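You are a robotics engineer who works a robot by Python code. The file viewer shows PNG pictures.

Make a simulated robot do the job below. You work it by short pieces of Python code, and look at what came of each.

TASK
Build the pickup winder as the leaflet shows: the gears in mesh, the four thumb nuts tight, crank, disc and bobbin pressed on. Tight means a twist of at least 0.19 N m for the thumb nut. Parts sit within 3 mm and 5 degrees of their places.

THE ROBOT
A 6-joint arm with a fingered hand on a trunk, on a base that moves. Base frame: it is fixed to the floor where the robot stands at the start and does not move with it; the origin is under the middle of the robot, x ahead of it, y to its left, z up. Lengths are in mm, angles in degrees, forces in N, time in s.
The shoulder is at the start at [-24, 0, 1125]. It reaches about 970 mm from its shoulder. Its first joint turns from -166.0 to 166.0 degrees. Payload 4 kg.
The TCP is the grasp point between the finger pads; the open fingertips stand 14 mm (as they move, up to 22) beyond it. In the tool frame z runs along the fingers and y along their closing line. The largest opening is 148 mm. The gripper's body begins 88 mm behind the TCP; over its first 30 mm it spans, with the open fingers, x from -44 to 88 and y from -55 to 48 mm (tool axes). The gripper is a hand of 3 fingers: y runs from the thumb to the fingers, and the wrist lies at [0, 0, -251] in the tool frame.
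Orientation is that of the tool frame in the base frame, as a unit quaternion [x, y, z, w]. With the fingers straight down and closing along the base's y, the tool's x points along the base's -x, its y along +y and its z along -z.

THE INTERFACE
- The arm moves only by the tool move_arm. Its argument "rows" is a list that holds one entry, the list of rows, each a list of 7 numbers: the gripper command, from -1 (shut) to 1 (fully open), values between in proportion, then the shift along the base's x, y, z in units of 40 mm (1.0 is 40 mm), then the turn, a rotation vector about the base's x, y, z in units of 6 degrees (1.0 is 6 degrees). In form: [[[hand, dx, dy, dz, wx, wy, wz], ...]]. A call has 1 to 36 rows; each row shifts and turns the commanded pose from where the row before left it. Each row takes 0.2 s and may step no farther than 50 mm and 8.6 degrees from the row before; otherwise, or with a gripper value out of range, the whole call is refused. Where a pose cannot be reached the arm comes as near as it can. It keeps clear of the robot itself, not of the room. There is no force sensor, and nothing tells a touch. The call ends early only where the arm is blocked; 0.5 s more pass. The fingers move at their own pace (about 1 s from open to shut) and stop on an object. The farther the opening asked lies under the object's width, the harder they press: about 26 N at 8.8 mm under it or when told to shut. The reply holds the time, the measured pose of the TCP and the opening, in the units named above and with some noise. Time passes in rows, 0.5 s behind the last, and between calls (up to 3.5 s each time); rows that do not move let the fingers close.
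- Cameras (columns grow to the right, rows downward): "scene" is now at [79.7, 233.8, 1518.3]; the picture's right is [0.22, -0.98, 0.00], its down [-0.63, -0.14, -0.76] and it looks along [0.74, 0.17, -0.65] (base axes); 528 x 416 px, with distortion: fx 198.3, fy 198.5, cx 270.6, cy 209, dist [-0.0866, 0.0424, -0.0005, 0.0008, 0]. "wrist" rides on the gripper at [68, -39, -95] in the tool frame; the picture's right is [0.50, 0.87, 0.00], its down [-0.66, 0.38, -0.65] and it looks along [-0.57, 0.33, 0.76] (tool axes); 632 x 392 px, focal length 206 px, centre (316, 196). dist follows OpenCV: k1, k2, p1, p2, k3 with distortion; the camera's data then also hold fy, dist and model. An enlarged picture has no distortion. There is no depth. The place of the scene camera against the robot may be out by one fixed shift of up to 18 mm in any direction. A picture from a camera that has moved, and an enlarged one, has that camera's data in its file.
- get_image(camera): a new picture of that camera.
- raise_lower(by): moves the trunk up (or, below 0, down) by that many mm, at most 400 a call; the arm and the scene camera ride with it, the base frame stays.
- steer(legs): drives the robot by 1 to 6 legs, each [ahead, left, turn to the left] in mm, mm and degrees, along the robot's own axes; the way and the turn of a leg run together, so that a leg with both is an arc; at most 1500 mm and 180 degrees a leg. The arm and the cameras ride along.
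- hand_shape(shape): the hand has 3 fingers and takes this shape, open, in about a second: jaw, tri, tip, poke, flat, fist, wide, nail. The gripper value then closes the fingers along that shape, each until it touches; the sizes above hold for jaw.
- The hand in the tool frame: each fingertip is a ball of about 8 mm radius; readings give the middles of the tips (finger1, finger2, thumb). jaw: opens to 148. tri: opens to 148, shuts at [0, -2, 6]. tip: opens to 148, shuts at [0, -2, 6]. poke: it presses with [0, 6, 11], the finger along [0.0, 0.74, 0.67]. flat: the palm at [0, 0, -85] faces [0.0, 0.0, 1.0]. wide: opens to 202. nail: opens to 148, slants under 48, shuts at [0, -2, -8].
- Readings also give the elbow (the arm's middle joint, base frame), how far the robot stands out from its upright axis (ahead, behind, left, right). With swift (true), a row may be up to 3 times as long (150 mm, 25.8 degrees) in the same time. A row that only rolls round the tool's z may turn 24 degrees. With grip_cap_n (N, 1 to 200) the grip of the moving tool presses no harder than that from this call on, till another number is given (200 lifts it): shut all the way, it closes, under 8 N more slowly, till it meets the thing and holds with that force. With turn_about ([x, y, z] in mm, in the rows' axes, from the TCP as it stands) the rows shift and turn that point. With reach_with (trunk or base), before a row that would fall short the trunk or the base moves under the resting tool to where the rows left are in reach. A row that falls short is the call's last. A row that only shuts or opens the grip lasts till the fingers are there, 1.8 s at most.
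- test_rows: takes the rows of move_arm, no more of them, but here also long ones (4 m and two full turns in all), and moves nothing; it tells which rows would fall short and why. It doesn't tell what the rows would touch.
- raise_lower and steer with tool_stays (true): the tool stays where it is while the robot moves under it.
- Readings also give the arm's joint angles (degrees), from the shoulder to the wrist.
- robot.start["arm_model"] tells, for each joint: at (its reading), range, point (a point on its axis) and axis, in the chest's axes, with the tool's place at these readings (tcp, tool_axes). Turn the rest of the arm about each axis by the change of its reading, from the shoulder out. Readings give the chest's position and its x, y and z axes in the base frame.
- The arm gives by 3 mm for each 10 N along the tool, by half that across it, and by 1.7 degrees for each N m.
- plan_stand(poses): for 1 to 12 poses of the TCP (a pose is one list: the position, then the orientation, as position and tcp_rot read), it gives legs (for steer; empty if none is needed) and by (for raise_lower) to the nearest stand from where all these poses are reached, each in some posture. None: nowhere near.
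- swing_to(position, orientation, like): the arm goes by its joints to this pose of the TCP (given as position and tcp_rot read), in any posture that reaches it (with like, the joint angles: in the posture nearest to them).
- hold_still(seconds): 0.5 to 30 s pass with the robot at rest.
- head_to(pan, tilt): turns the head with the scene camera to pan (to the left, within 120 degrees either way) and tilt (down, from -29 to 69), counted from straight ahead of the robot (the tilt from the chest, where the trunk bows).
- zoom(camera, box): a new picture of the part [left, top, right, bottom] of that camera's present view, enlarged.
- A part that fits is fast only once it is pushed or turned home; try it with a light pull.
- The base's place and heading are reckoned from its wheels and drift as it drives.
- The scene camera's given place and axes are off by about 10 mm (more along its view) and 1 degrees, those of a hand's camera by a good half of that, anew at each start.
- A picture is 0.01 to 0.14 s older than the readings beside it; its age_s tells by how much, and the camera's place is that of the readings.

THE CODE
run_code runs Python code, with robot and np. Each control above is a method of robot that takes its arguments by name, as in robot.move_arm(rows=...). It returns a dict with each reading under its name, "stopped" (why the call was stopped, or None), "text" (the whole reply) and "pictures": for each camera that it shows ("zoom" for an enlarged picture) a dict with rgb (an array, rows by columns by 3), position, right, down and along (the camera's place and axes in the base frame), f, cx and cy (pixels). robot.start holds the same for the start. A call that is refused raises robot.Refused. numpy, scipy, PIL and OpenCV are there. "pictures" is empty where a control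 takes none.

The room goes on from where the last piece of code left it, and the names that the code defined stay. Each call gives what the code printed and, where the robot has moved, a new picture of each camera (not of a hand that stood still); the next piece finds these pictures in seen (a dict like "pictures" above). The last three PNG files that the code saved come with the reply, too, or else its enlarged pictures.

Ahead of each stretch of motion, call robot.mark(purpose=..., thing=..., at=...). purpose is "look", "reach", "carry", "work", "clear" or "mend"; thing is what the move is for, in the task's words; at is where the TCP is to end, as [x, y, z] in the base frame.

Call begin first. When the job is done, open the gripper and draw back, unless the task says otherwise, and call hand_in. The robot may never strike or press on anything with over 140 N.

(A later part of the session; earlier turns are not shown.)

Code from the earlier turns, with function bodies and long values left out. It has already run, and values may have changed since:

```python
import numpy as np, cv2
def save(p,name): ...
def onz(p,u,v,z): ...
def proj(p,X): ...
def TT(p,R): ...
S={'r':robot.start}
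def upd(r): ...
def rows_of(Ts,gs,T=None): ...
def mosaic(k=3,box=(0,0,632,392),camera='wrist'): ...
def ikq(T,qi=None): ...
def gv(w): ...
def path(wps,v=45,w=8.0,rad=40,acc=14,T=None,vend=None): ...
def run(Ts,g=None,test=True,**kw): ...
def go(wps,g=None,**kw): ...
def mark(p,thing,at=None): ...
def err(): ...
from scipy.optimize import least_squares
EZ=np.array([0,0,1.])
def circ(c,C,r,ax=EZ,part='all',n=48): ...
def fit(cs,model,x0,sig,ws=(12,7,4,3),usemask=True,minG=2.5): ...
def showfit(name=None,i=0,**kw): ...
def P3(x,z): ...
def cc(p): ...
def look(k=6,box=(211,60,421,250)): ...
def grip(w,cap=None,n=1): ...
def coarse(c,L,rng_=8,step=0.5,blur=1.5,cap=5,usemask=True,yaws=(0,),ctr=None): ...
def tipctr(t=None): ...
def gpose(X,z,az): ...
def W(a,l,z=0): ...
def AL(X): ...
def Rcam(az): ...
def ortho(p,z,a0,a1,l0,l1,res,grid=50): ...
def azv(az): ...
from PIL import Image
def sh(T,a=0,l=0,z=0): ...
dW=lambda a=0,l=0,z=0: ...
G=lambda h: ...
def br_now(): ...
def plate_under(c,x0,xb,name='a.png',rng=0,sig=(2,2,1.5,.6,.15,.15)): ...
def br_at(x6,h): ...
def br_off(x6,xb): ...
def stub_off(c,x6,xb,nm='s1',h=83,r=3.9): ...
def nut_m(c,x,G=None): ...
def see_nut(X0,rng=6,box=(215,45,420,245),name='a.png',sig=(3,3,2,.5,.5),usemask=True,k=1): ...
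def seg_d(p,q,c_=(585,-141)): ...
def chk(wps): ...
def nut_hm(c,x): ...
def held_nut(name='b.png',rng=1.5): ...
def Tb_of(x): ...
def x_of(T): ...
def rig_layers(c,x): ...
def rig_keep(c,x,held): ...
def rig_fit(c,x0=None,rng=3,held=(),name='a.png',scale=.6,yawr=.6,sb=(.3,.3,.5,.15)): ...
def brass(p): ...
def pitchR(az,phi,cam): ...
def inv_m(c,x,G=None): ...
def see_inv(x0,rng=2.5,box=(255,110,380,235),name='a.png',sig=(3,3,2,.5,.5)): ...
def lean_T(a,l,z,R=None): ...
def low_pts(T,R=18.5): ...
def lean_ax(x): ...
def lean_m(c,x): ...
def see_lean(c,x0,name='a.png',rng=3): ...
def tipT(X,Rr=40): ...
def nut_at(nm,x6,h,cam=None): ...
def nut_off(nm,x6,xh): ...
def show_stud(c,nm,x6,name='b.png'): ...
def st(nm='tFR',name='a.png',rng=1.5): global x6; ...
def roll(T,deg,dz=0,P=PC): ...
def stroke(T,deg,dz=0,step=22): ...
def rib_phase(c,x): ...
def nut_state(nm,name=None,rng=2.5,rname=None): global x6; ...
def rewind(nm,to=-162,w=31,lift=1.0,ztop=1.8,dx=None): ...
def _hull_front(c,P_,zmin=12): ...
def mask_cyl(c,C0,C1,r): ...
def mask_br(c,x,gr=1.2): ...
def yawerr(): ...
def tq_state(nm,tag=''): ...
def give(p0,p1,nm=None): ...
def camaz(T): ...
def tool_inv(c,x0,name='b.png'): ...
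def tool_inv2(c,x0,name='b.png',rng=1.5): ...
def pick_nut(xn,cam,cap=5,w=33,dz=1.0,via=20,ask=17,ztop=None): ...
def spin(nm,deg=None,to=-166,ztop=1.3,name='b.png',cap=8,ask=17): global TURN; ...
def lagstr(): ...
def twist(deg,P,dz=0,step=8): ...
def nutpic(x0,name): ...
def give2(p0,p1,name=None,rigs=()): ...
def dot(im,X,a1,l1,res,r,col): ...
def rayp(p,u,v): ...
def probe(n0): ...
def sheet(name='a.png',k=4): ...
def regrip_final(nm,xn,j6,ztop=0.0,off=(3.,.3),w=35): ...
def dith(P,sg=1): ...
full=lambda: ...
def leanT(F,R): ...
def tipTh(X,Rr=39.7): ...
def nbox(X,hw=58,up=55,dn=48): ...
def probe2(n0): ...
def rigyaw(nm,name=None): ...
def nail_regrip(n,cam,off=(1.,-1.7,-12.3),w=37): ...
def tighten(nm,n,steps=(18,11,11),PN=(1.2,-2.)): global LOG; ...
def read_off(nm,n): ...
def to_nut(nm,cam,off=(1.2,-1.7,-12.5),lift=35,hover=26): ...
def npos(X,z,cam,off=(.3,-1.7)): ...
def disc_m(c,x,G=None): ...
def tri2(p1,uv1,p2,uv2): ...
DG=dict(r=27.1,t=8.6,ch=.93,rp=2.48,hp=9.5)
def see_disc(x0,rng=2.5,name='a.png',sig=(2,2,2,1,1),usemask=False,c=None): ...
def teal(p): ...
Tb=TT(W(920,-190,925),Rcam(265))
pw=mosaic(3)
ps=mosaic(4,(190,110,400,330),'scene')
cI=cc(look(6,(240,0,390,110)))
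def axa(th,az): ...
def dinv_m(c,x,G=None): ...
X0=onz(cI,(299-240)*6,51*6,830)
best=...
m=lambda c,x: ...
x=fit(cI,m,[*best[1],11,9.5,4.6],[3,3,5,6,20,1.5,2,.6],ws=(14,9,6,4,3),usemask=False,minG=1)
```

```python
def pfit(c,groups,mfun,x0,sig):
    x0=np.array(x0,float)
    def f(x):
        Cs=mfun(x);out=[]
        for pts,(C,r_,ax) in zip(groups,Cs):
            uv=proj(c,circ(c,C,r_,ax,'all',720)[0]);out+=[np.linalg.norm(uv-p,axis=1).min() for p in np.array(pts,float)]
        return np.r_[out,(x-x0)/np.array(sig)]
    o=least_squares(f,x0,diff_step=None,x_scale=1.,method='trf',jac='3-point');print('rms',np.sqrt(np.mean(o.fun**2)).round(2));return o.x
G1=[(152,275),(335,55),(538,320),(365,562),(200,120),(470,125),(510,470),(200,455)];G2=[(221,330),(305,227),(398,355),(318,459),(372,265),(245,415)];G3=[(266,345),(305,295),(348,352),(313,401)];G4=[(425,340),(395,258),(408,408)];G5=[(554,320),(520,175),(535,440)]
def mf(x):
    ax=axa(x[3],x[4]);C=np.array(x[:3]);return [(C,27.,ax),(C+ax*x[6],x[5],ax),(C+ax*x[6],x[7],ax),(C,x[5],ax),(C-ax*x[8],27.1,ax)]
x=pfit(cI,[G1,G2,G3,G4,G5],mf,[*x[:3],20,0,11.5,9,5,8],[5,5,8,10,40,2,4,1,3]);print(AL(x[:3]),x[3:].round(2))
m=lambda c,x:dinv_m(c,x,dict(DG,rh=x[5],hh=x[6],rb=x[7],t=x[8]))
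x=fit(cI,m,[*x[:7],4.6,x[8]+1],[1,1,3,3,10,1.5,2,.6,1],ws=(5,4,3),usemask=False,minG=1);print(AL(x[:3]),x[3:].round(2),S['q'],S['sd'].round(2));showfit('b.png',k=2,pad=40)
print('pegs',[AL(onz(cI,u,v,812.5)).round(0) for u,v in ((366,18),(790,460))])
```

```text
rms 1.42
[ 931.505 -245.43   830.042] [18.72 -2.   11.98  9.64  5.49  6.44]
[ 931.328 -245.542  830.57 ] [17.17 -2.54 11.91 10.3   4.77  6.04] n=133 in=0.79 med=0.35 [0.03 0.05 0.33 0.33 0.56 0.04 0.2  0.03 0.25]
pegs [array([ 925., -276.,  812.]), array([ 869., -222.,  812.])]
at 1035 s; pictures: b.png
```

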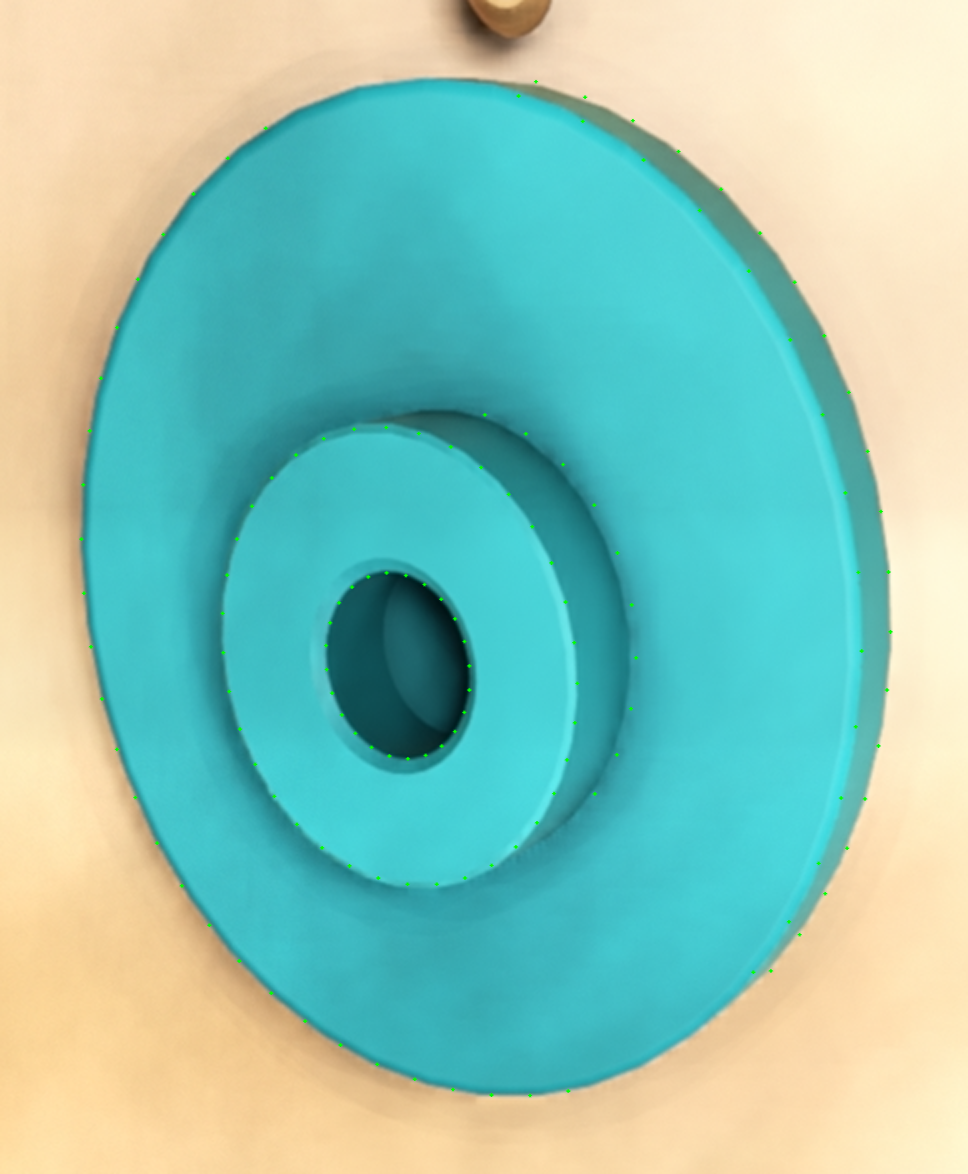

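```python
xi=x[:5].copy();DG.update(rh=11.9,hh=10.3,rb=4.75)
cF=full();im=ortho(cF,812.5,800,1060,-320,-100,.22,20);Image.fromarray(im).save('a.png')
print('divider foot',[AL(onz(cF,u*2/3,v*2/3,812.5)).round(1) for u,v in ((672,420),(505,0))],'near wall foot',[AL(onz(cF,u*2/3,v*2/3,812.5)).round(1) for u,v in ((1300,5),(1225,400))])
for tl in (0,10,18):
    R=pitchR(180,tl,243);T=TT(xi[:3]+EZ*0,R);print(tl,ikq(T),robot.test_rows(rows=[rows_of([T],[0],S['cmd'])])['text'][:120])
```

```text
divider foot [array([1023.9, -175.6,  812.5]), array([1022.5, -286.6,  812.5])] near wall foot [array([ 828.3, -267.2,  812.5]), array([ 826.7, -165.9,  812.5])]
0 (array([-30.99 ,  54.111,  67.395,  -5.236,  51.736, -96.618]), np.float64(0.0010666218478321593)) every row is in reach
fingertips at the last pose, as now bent (base frame): [[840.0, 203.0, 826.0], [864.0, 264.0, 825.
10 (array([ -29.53 ,   61.732,   51.454,   -0.218,   69.124, -100.905]), np.float64(0.0018144771860128322)) every row is in reach
fingertips at the last pose, as now bent (base frame): [[840.0, 204.0, 833.0], [864.0, 264.0, 822.
18 (array([ -28.478,   71.827,   31.33 ,    2.614,   86.627, -102.343]), np.float64(0.0025547505556682846)) every row is in reach
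fingertips at the last pose, as now bent (base frame): [[842.0, 204.0, 838.0], [864.0, 264.0, 820.
at 1035 s; pictures: scene, wrist, a.png
```

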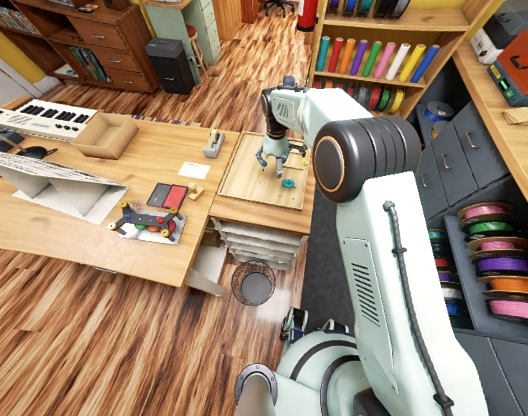

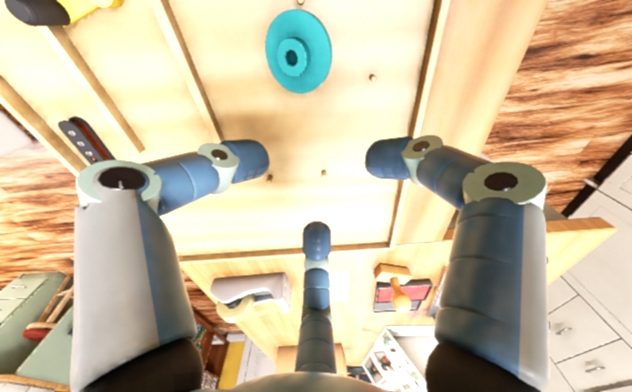

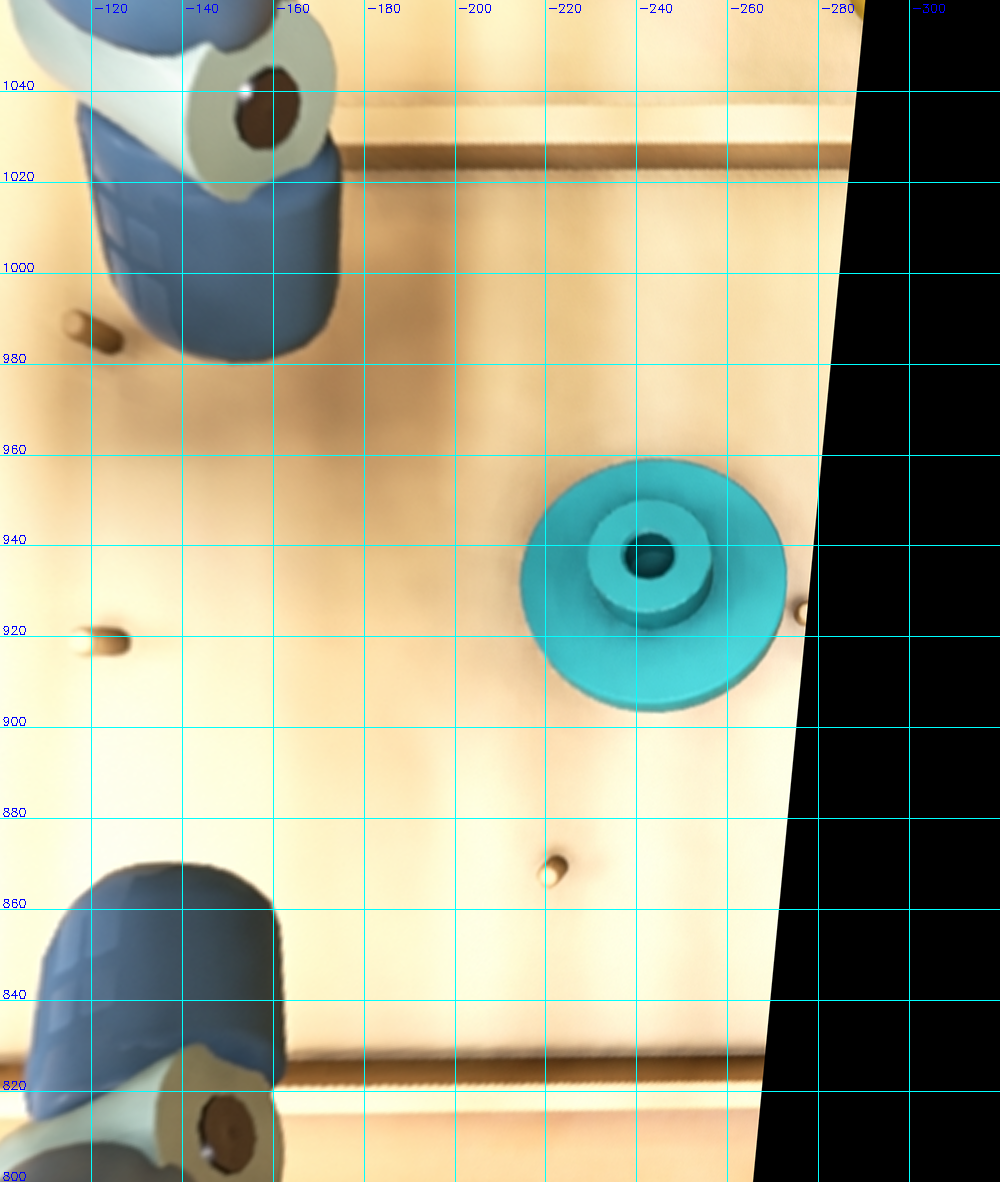

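```python
AZD=177.5;CAM=AZD+60
Tg=npos(xi[:3]+dW(-1.5,0),858,CAM,off=(0,0));mark('mend','disc',Tg[:3,3])
r=go([Tg],g=gv(62),v=22,acc=8,w=8.3);print(r['width'],r['fingertips']);err()
c=cc(look(6,(225,50,410,235)));cI2=c
def see_dinv(x0,c,name='b.png',rng=3,sig=(2,2,2,3,6)):
    best=None
    for dz in (-2,0,2):
        xx=np.array(x0,float)+[0,0,dz,0,0];s,d,_=coarse(c,dinv_m(c,xx),rng,.3,blur=1.5,usemask=False)
        if best is None or s>best[0]:best=(s,xx+np.r_[d,0,0])
    x=fit(c,dinv_m,best[1],sig,ws=(9,6,4,3),usemask=False,minG=1);print('inverted disc',AL(x[:3]).round(1),x[3:].round(1),S['q']);showfit(name,k=1,pad=60);return x
xi=see_dinv(xi,c);save(c,'a.png')
```

```text
61.0 [[33.9, 20.3, 0.8], [-34.4, 19.6, 0.2], [-0.5, -39.0, 0.2]]
cam-cmd [-0.93 -0.41 -7.35] [-0.47  1.21  0.05] read-cmd [-0.8  0.3 -6.4] w 61.0 q [-30.9  52.5  66.8  -4.   54.8 -92.1] t 1037.1
inverted disc [ 930.8 -246.6  829.9] [17.1 -3. ] n=130 in=0.52 med=0.91
at 1037 s; pictures: scene, wrist, b.png, a.png
```

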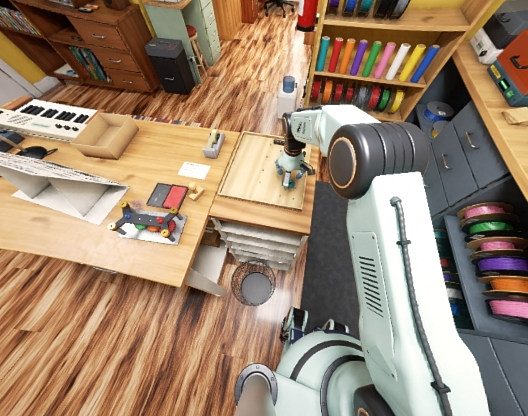

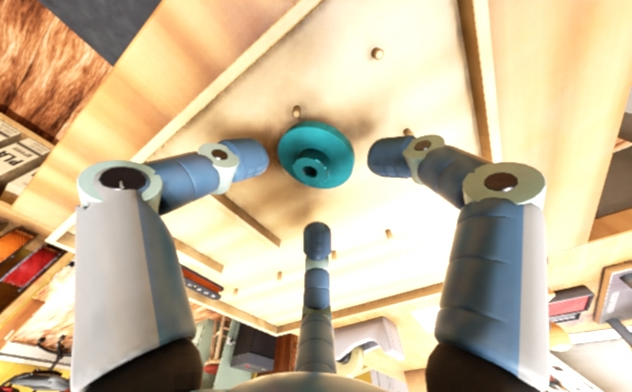

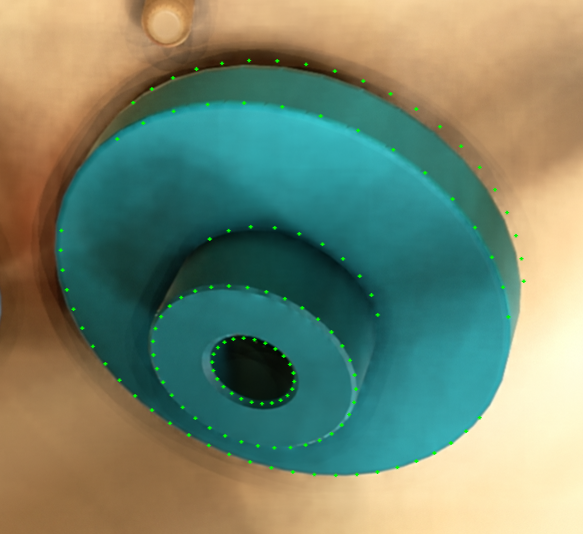

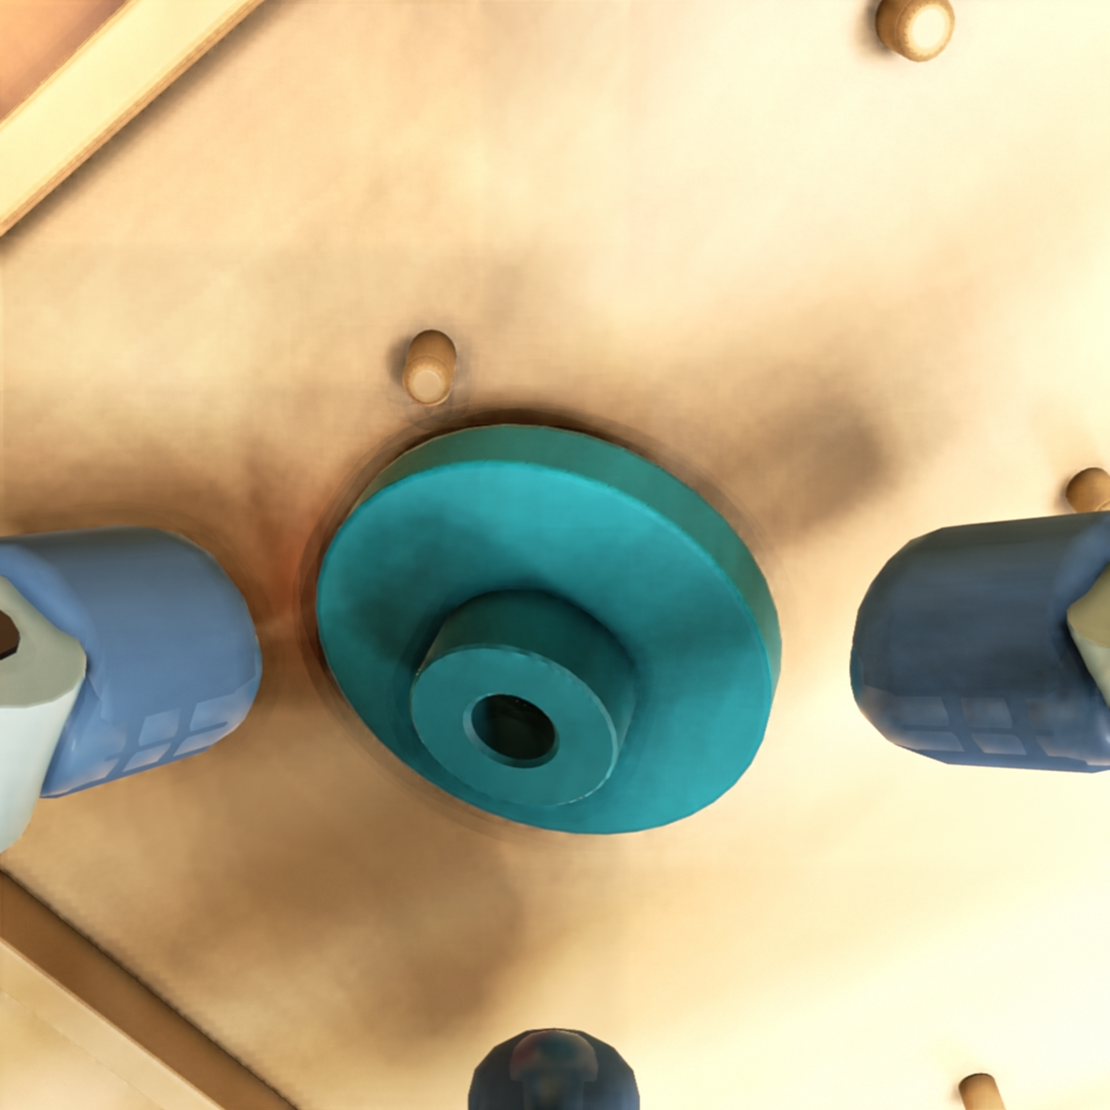

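```python
m=lambda c,x:dinv_m(c,x,dict(DG,rh=x[5],hh=x[6],rb=x[7],t=x[8]))
x=fit(c,m,[*xi,11.9,10.3,4.75,7.6],[1,1,2,3,6,1,2,.6,1.5],ws=(7,5,4,3),usemask=False,minG=1);print(AL(x[:3]),x[3:].round(2),S['q'],S['sd'].round(2));showfit('b.png',k=2,pad=40)
for zf in (812.5,814.5):
    print(zf,'wall foot',[AL(onz(c,u,v,zf)).round(1) for u,v in ((262,2),(2,236))],'divider',[AL(onz(c,u,v,zf)).round(1) for u,v in ((3,872),(297,1105))],'peg',AL(onz(c,431,350,zf)).round(1),AL(onz(c,429,385,zf+12.2)).round(1))
```

```text
[ 930.425 -247.626  831.561] [17.98 -0.67 12.02  9.67  4.82  7.04] n=133 in=0.82 med=0.54 [0.04 0.15 0.27 0.17 0.55 0.04 0.1  0.07 0.13]
812.5 wall foot [array([ 919.1, -312.9,  812.5]), array([ 955.6, -312.5,  812.5])] divider [array([1024.7, -252.2,  812.5]), array([1022.9, -185.9,  812.5])] peg [ 924.5 -278.8  812.5] [ 923.5 -278.7  824.7]
814.5 wall foot [array([ 918.7, -312.9,  814.5]), array([ 954.7, -312.4,  814.5])] divider [array([1022.7, -253. ,  814.5]), array([1021. , -187.6,  814.5])] peg [ 923.9 -279.2  814.5] [ 923.  -279.2  826.7]
at 1037 s; pictures: b.png
```

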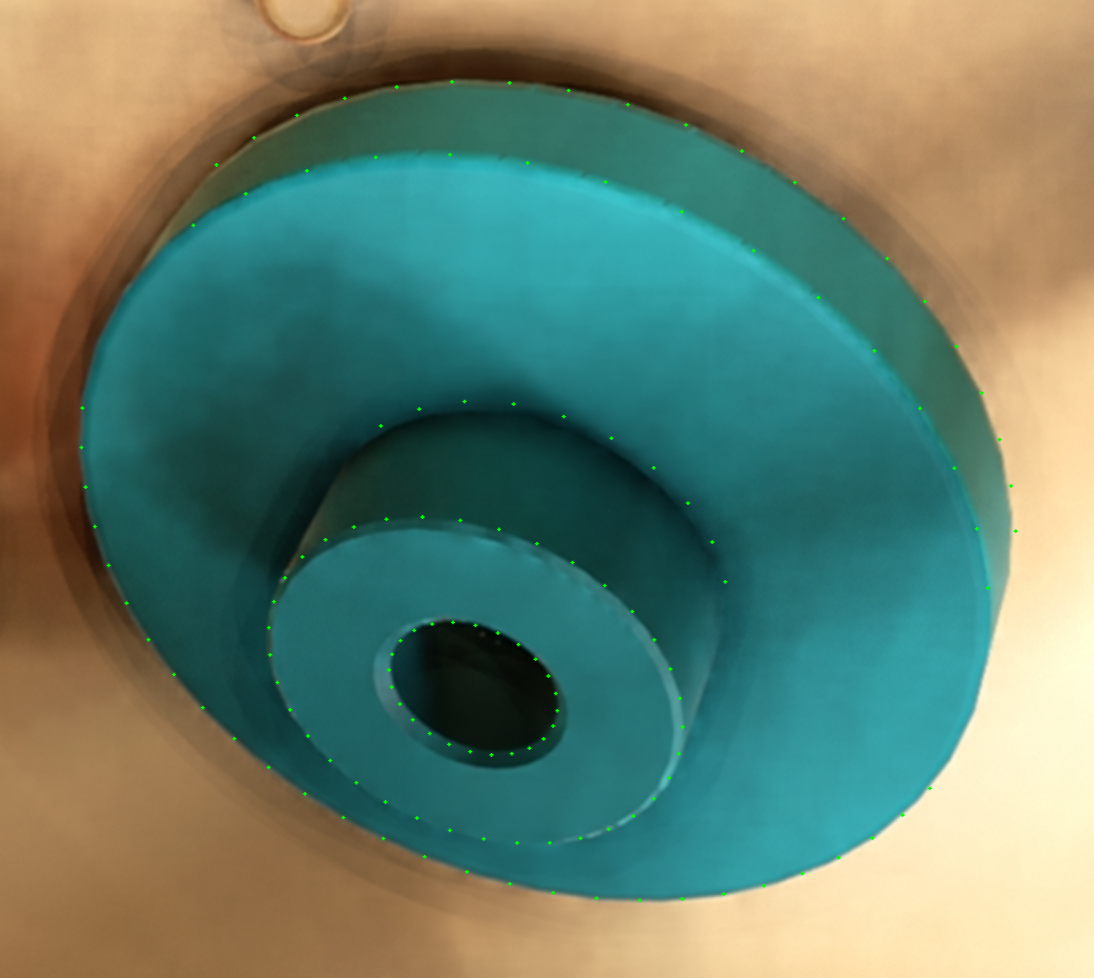

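```python
xi=x[:5].copy();AZD=178.5;e_=azv(AZD);ZF=815.;RP=pitchR(AZD-180,9,AZD+60)
Cp=xi[:3]-axa(18,AZD-180)*7.8;EDGE=Cp+e_*27*np.cos(np.radians(18));print(AL(EDGE))
def f1(w): R=8+w/2+.3;z=np.interp(w,[48,56.3,59.8,61],[-8,-3.2,-.6,.5]);return np.array([R*.866,R*.5,z])
def ballT(X,w): return TT(np.array(X)-RP@f1(w),RP)
Bo=P3(EDGE+e_*13,ZF+9.3)
Ts=path([ballT(Bo+EZ*16,61),ballT(Bo,61)],v=11,acc=5,rad=5);m_=len(Ts)
ws=[57,52.5,48,48];Ts+=[ballT(P3(EDGE+e_*d,ZF+z),w) for d,z,w in zip((9.5,5.5,2.,.5),(9.,8.8,8.6,8.6),ws)]
mark('mend','disc',Ts[-1][:3,3]);r=run(Ts,[gv(61)]*m_+[gv(w) for w in ws]);print(r['width'],r['fingertips']);err()
c=cc(look(6,(235,100,430,260)));save(c,'a.png');xi2=see_dinv(xi,c)
print('ball',AL((S['cmd']@np.r_[r['fingertips'][0],1])[:3]).round(1))
```

```text
[ 902.346 -246.891  824.143]
45.6 [[24.3, 14.2, -8.9], [-22.7, 13.5, -8.8], [-0.6, -29.9, -7.1]]
cam-cmd [-0.51  0.88 -7.75] [-0.4   1.11 -0.08] read-cmd [ 0.2  1.1 -6.7] w 45.6 q [-31.8  51.8  76.4 -11.8  38.2 -86. ] t 1039.3
inverted disc [ 931.  -246.1  829. ] [19.3  2. ] n=117 in=0.46 med=1.13
ball [ 905.8 -246.8  825.1]
at 1040 s; pictures: scene, wrist, a.png, b.png
```

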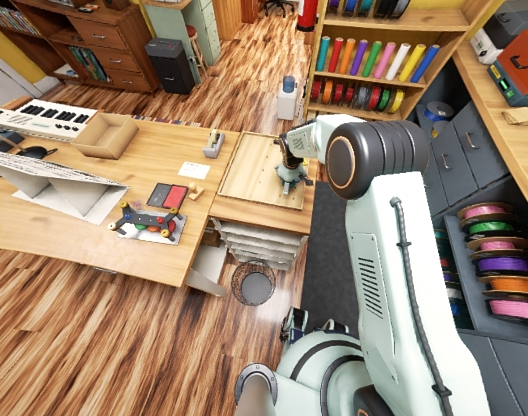

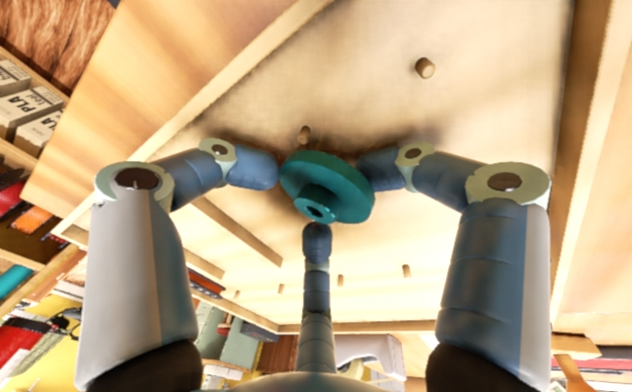

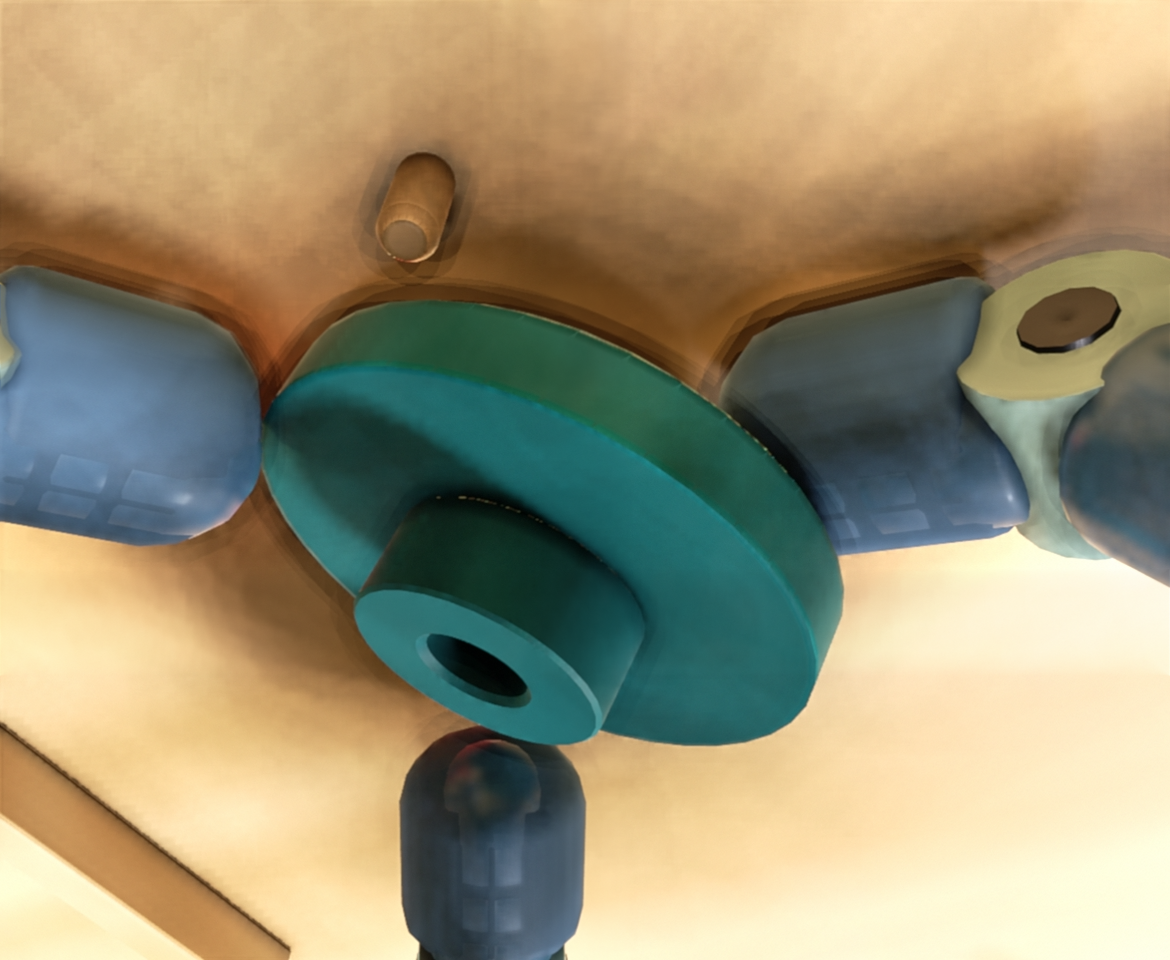

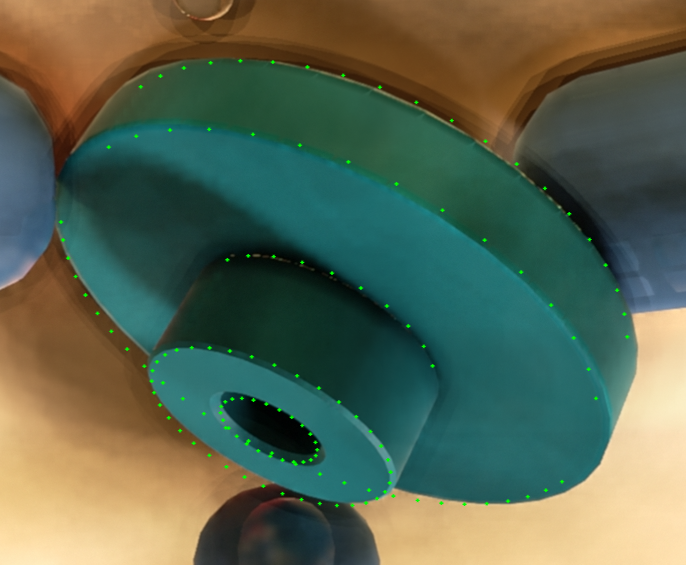

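```python
best=None
for th in (20,23,26):
    xx=np.r_[xi[:3]+dW(.3,1)+EZ*(th-18)*.45,th,0];s,d,_=coarse(c,dinv_m(c,xx,dict(DG,t=7.1,hh=9.8)),2.5,.25,blur=1.5,usemask=False)
    if best is None or s>best[0]:best=(s,xx+np.r_[d,0,0])
DG.update(hh=9.8,rh=12.,ti=7.1)
def dinv_m(c,x,G=None):
    G=DG if G is None else G;ax=axa(x[3],x[4]);C=np.array(x[:3]);H=C+ax*G['hh']
    return [circ(c,C-ax*.3,G['r']-.15,ax,(95,265),56),circ(c,C,G['r']-.4,ax,(-60,60),30),circ(c,C-ax*6.2,G['r'],ax,(-62,62),40),circ(c,H,G['rh']-.2,ax,'all',36),circ(c,C,G['rh'],ax,(-60,60),20),circ(c,H,G['rb']+.7,ax,(-70,70),16),circ(c,H-ax*.7,G['rb'],ax,(110,250),16)]
xi2=see_dinv(best[1],c,rng=1.5)
def pivot(x): ax=axa(x[3],x[4]);return x[:3]-ax*7.3+26.5*(azv(x[4])*np.cos(np.radians(x[3]))-EZ*np.sin(np.radians(x[3])))
PV=pivot(xi2);print('pivot',AL(PV).round(1),AL(pivot(xi)).round(1))
```

```text
inverted disc [ 928.4 -249.1  832.3] [22.2  5.4] n=118 in=0.64 med=0.67
pivot [ 950.1 -247.   815.5] [ 953.4 -247.9  816.4]
at 1040 s; pictures: b.png
```

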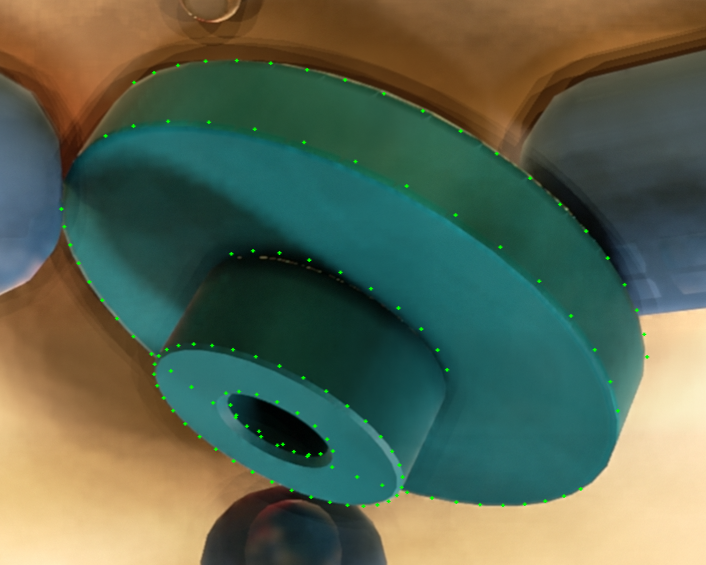

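```python
P1=np.array([24.5,14.2,-8.8]);PV=W(951.2,-247.2,815.5);e_=azv(180.5)
def arc(th,s,rho=7.6,tt=6.5):
    t=np.radians(th);u=np.cos(t)*e_+np.sin(t)*EZ;n_=np.sin(t)*e_-np.cos(t)*EZ
    X=PV+s*u+rho*n_ if th<=90 else PV-e_*tt+s*u+(rho+tt)*n_
    return TT(X-RP@P1,RP)
print(AL((arc(22,45.3)@np.r_[P1,1])[:3]))
Ts=[arc(th,s) for th,s in ((25,45.3),(30,45),(36,44.7),(43,44.3),(50,44),(55,44))]
mark('mend','disc',Ts[-1][:3,3]);r=run(Ts);print(r['width'],r['fingertips'])
c=cc(look(6,(235,90,430,260)));save(c,'a.png')
```

```text
[ 906.353 -247.591  825.423]
48.2 [[26.6, 16.3, -8.2], [-27.6, 16.0, -7.9], [-0.6, -30.9, -8.7]]
at 1041 s; pictures: scene, wrist, a.png
```

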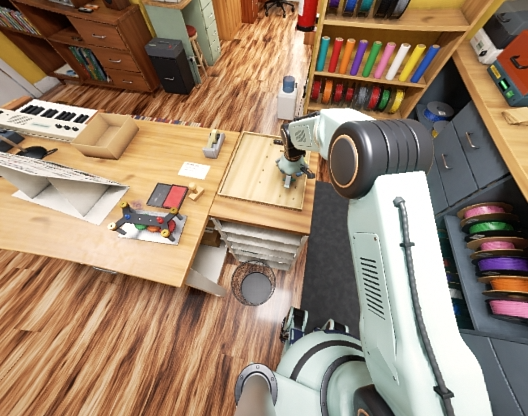

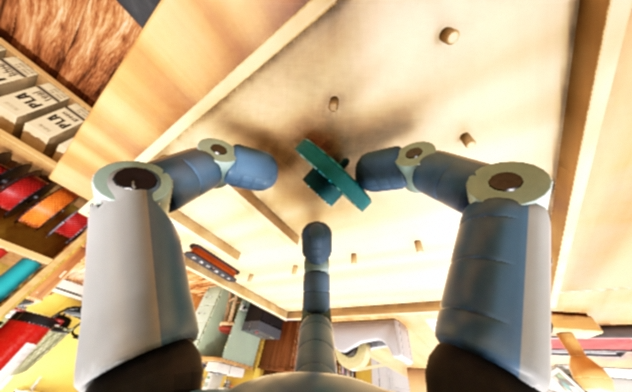

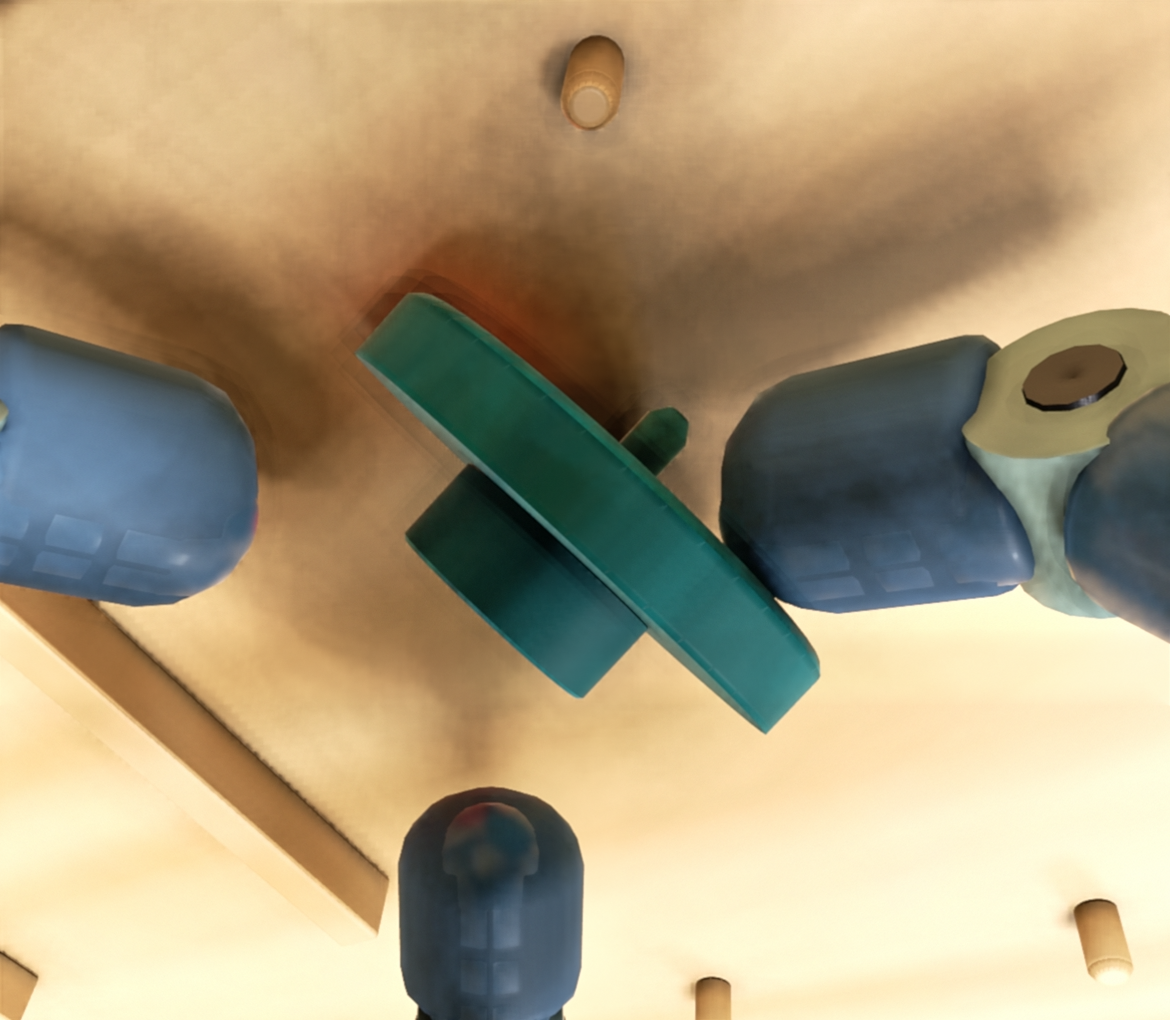

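```python
P1=np.array([26.8,15.9,-8.2])
Ts=[arc(th,s) for th,s in ((57,44.5),(63,44),(70,43.5),(77,43),(83,43),(89,43),(95,43),(100,43),(105,43),(108,43))]
mark('mend','disc',Ts[-1][:3,3]);r=run(Ts);print(r['width'],r['fingertips'])
c=cc(look(5,(200,60,440,260)));save(c,'a.png')
```

```text
48.2 [[26.6, 16.3, -8.2], [-27.6, 16.0, -7.9], [-0.6, -30.9, -8.7]]
at 1044 s; pictures: scene, wrist, a.png
```

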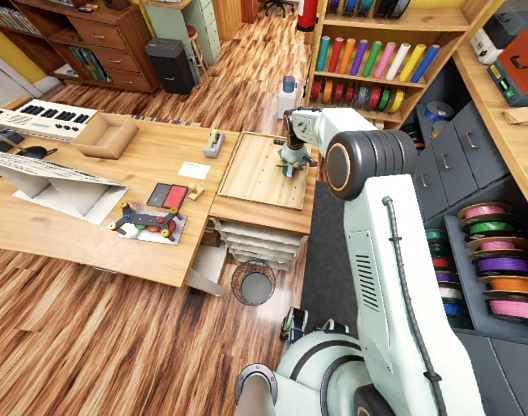

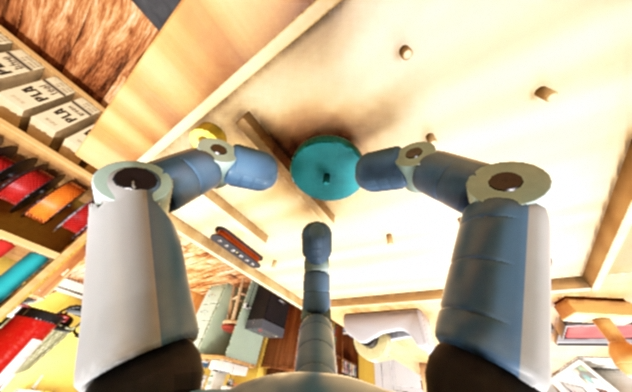

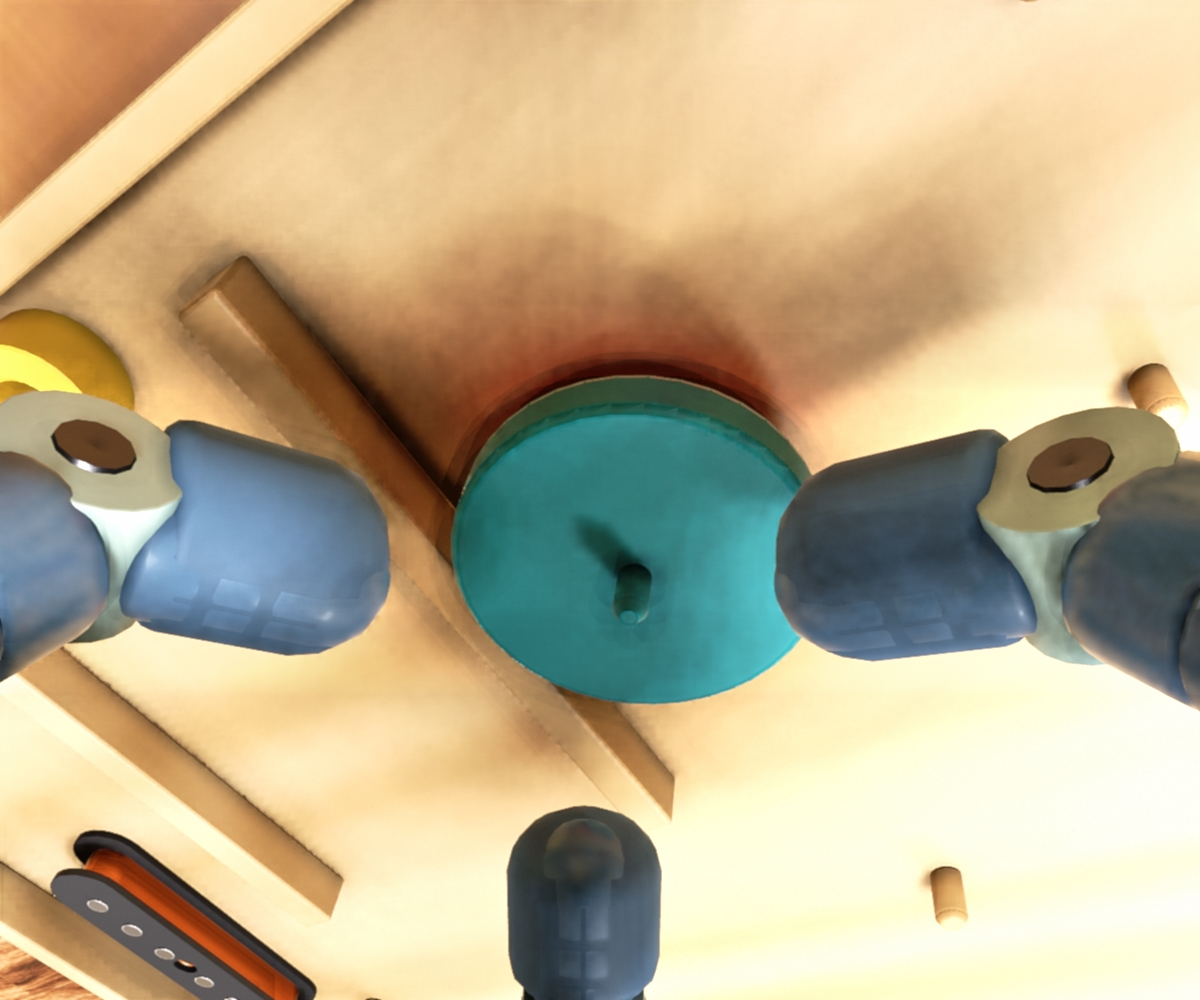

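```python
X0=onz(c,632,580,833);print(AL(X0));DG.update(t=8.0)
xd=see_disc(np.r_[X0,0,0],4,name=None,usemask=True,sig=(2,2,2,4,4))
CAM=240;Th=gpose(xd[:3],853,CAM);mark('mend','disc',gpose(xd[:3],xd[2]+1.7,CAM)[:3,3])
r=go([Th],v=14,acc=6,w=5)
r=upd(robot.hand_shape(shape='tri'));S['g']=1.;print(r['fingertips'])
xd=see_disc(xd,3,sig=(2,2,2,3,3));cF=cc(look(4,(170,40,470,290)))
im=ortho(cF,828.6,930,1060,-330,-170,.15,10);Tg=gpose(xd[:3],xd[2]+1.7,CAM)
for an in (30,150,270):
    e=np.array([np.cos(np.radians(an)),np.sin(np.radians(an)),0]);dot(im,(Tg@np.r_[e*37,1])[:3],1060,-170,.15,8.5,(255,0,0))
Image.fromarray(im).save('b.png')
```

```text
[ 992.342 -237.296  833.   ]
disc top [ 992.37 -236.86  831.73] [-1.2 -0.3] n=80 in=0.71 med=0.48 in tool [-4.39 10.82 25.86]
[[66.3, 38.7, 7.2], [-67.0, 38.9, 6.9], [0.8, -79.9, 6.6]]
disc top [ 992.24 -236.64  830.97] [-1.1 -0.3] n=84 in=0.67 med=0.36 in tool [ 0.3   1.05 22.03]
at 1046 s; pictures: scene, wrist, a.png, b.png
```

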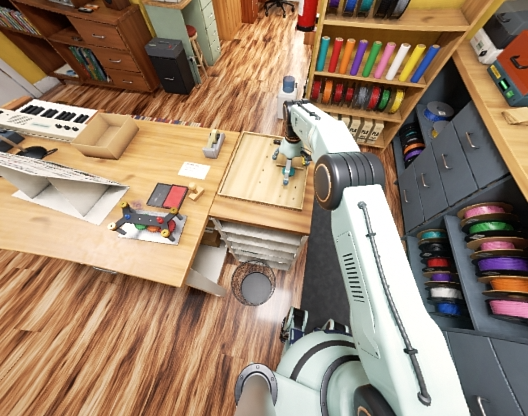

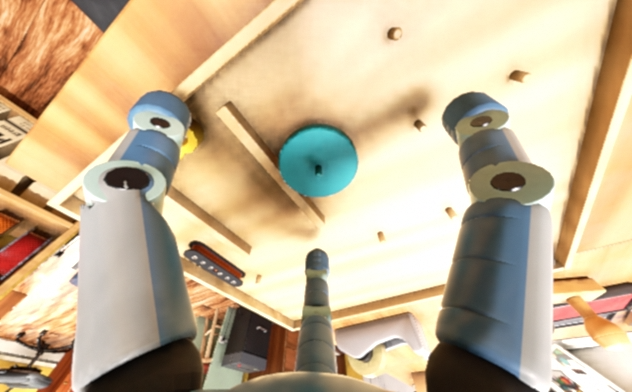

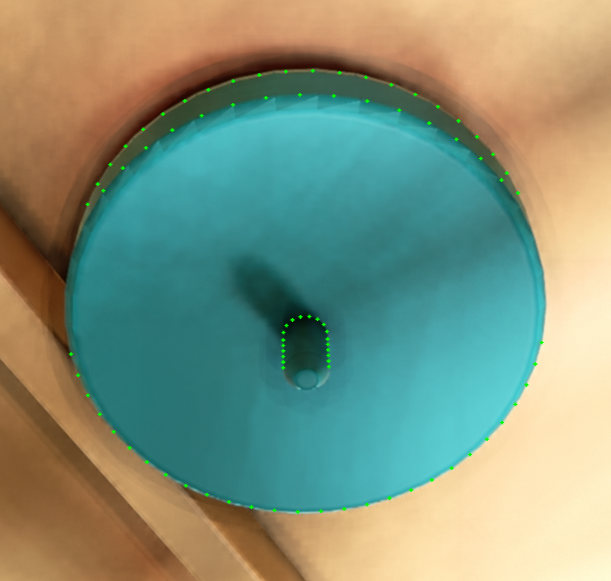

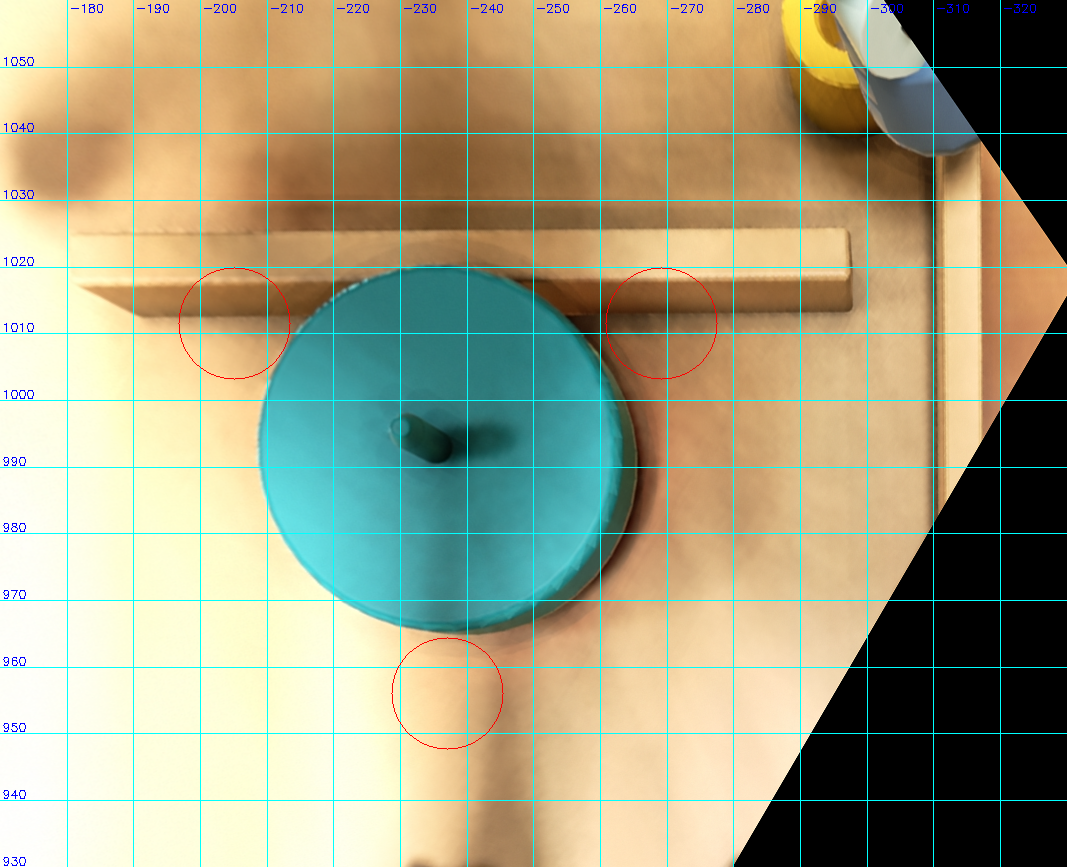

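```python
Tg=gpose(xd[:3]+dW(-1.4,0),xd[2]+1.7,CAM)
Ts=[sh(Tg,0,0,z) for z in (20,19.5,18.5,17,14,9,4,1,0)]
r=run(Ts,[gv(w) for w in (120,92,68,56.5,56.5,56.5,56.5,56.5,56.5)],grip_cap_n=4);print(r['width'],r['fingertips'],tipctr());err()
xd=see_disc(xd,2.5,sig=(2,2,2,3,3))
```

```text
55.7 [[31.4, 18.6, 5.6], [-31.6, 18.3, 5.5], [-0.4, -35.9, 6.1]] (array([-0.014,  0.402,  5.733]), np.float64(36.304290994394535))
cam-cmd [ 0.81  1.87 -6.29] [-0.68  0.81  0.07] read-cmd [-1.7  0.4 -4.3] w 55.7 q [-29.6  67.5  39.1  -3.8  67.4 -96.8] t 1049.1
disc top [ 992.17 -237.01  830.89] [-1.3 -0.7] n=85 in=0.78 med=0.41 in tool [-0.66 -0.19  1.78]
at 1049 s; pictures: scene, wrist, a.png
```

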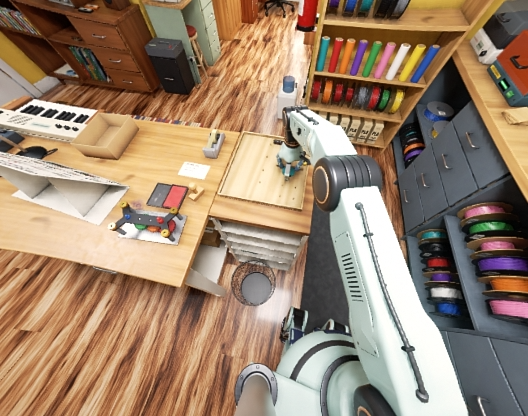

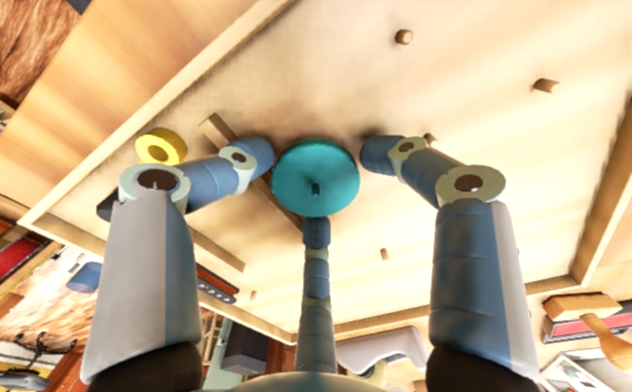

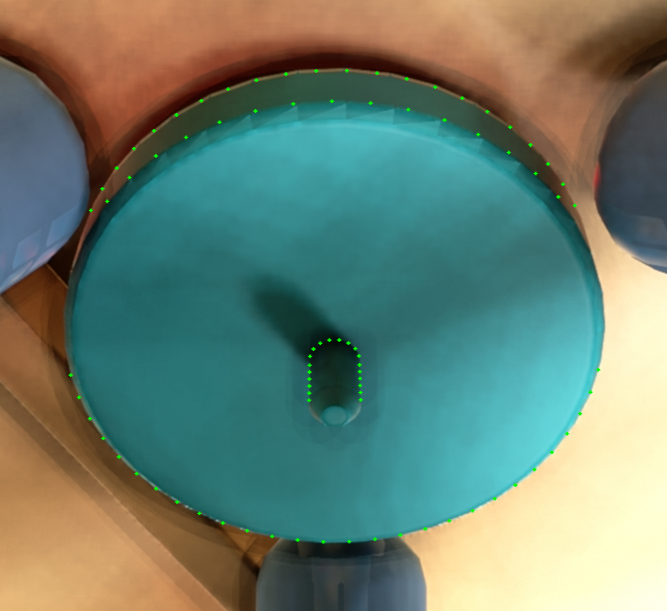

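```python
r=grip(None,4);print(tipctr());xd=see_disc(xd,2,name=None,sig=(2,2,2,3,3))
mark('carry','disc',W(629,277,900))
r=run([sh(Tg,-1,0,2),sh(Tg,-2.5,0,6),sh(Tg,-4,0,12),sh(Tg,-5,0,17)]);print(r['width'],r['fingertips'],tipctr())
xd=see_disc(xd+np.r_[dW(-5,0,17),0,0],sig=(2,2,2,3,3))
```

```text
w 50.0 [[28.6, 16.8, 6.2], [-29.2, 16.7, 6.2], [0.1, -31.6, 6.0]] t 1050.0
(array([-0.273,  1.211,  6.133]), np.float64(32.81284021675922))
disc top [ 991.18 -236.34  831.52] [-1.6 -0.2] n=85 in=0.68 med=0.61 in tool [-0.14  0.89  1.14]
50.2 [[28.6, 16.8, 6.2], [-28.8, 16.1, 6.1], [0.1, -31.6, 6.0]] (array([0.088, 0.998, 6.1  ]), np.float64(32.59782074330216))
disc top [ 986.63 -236.01  847.99] [-1.  -0.4] n=82 in=0.88 med=0.32 in tool [-0.7   0.95  1.67]
at 1051 s; pictures: scene, wrist, a.png
```

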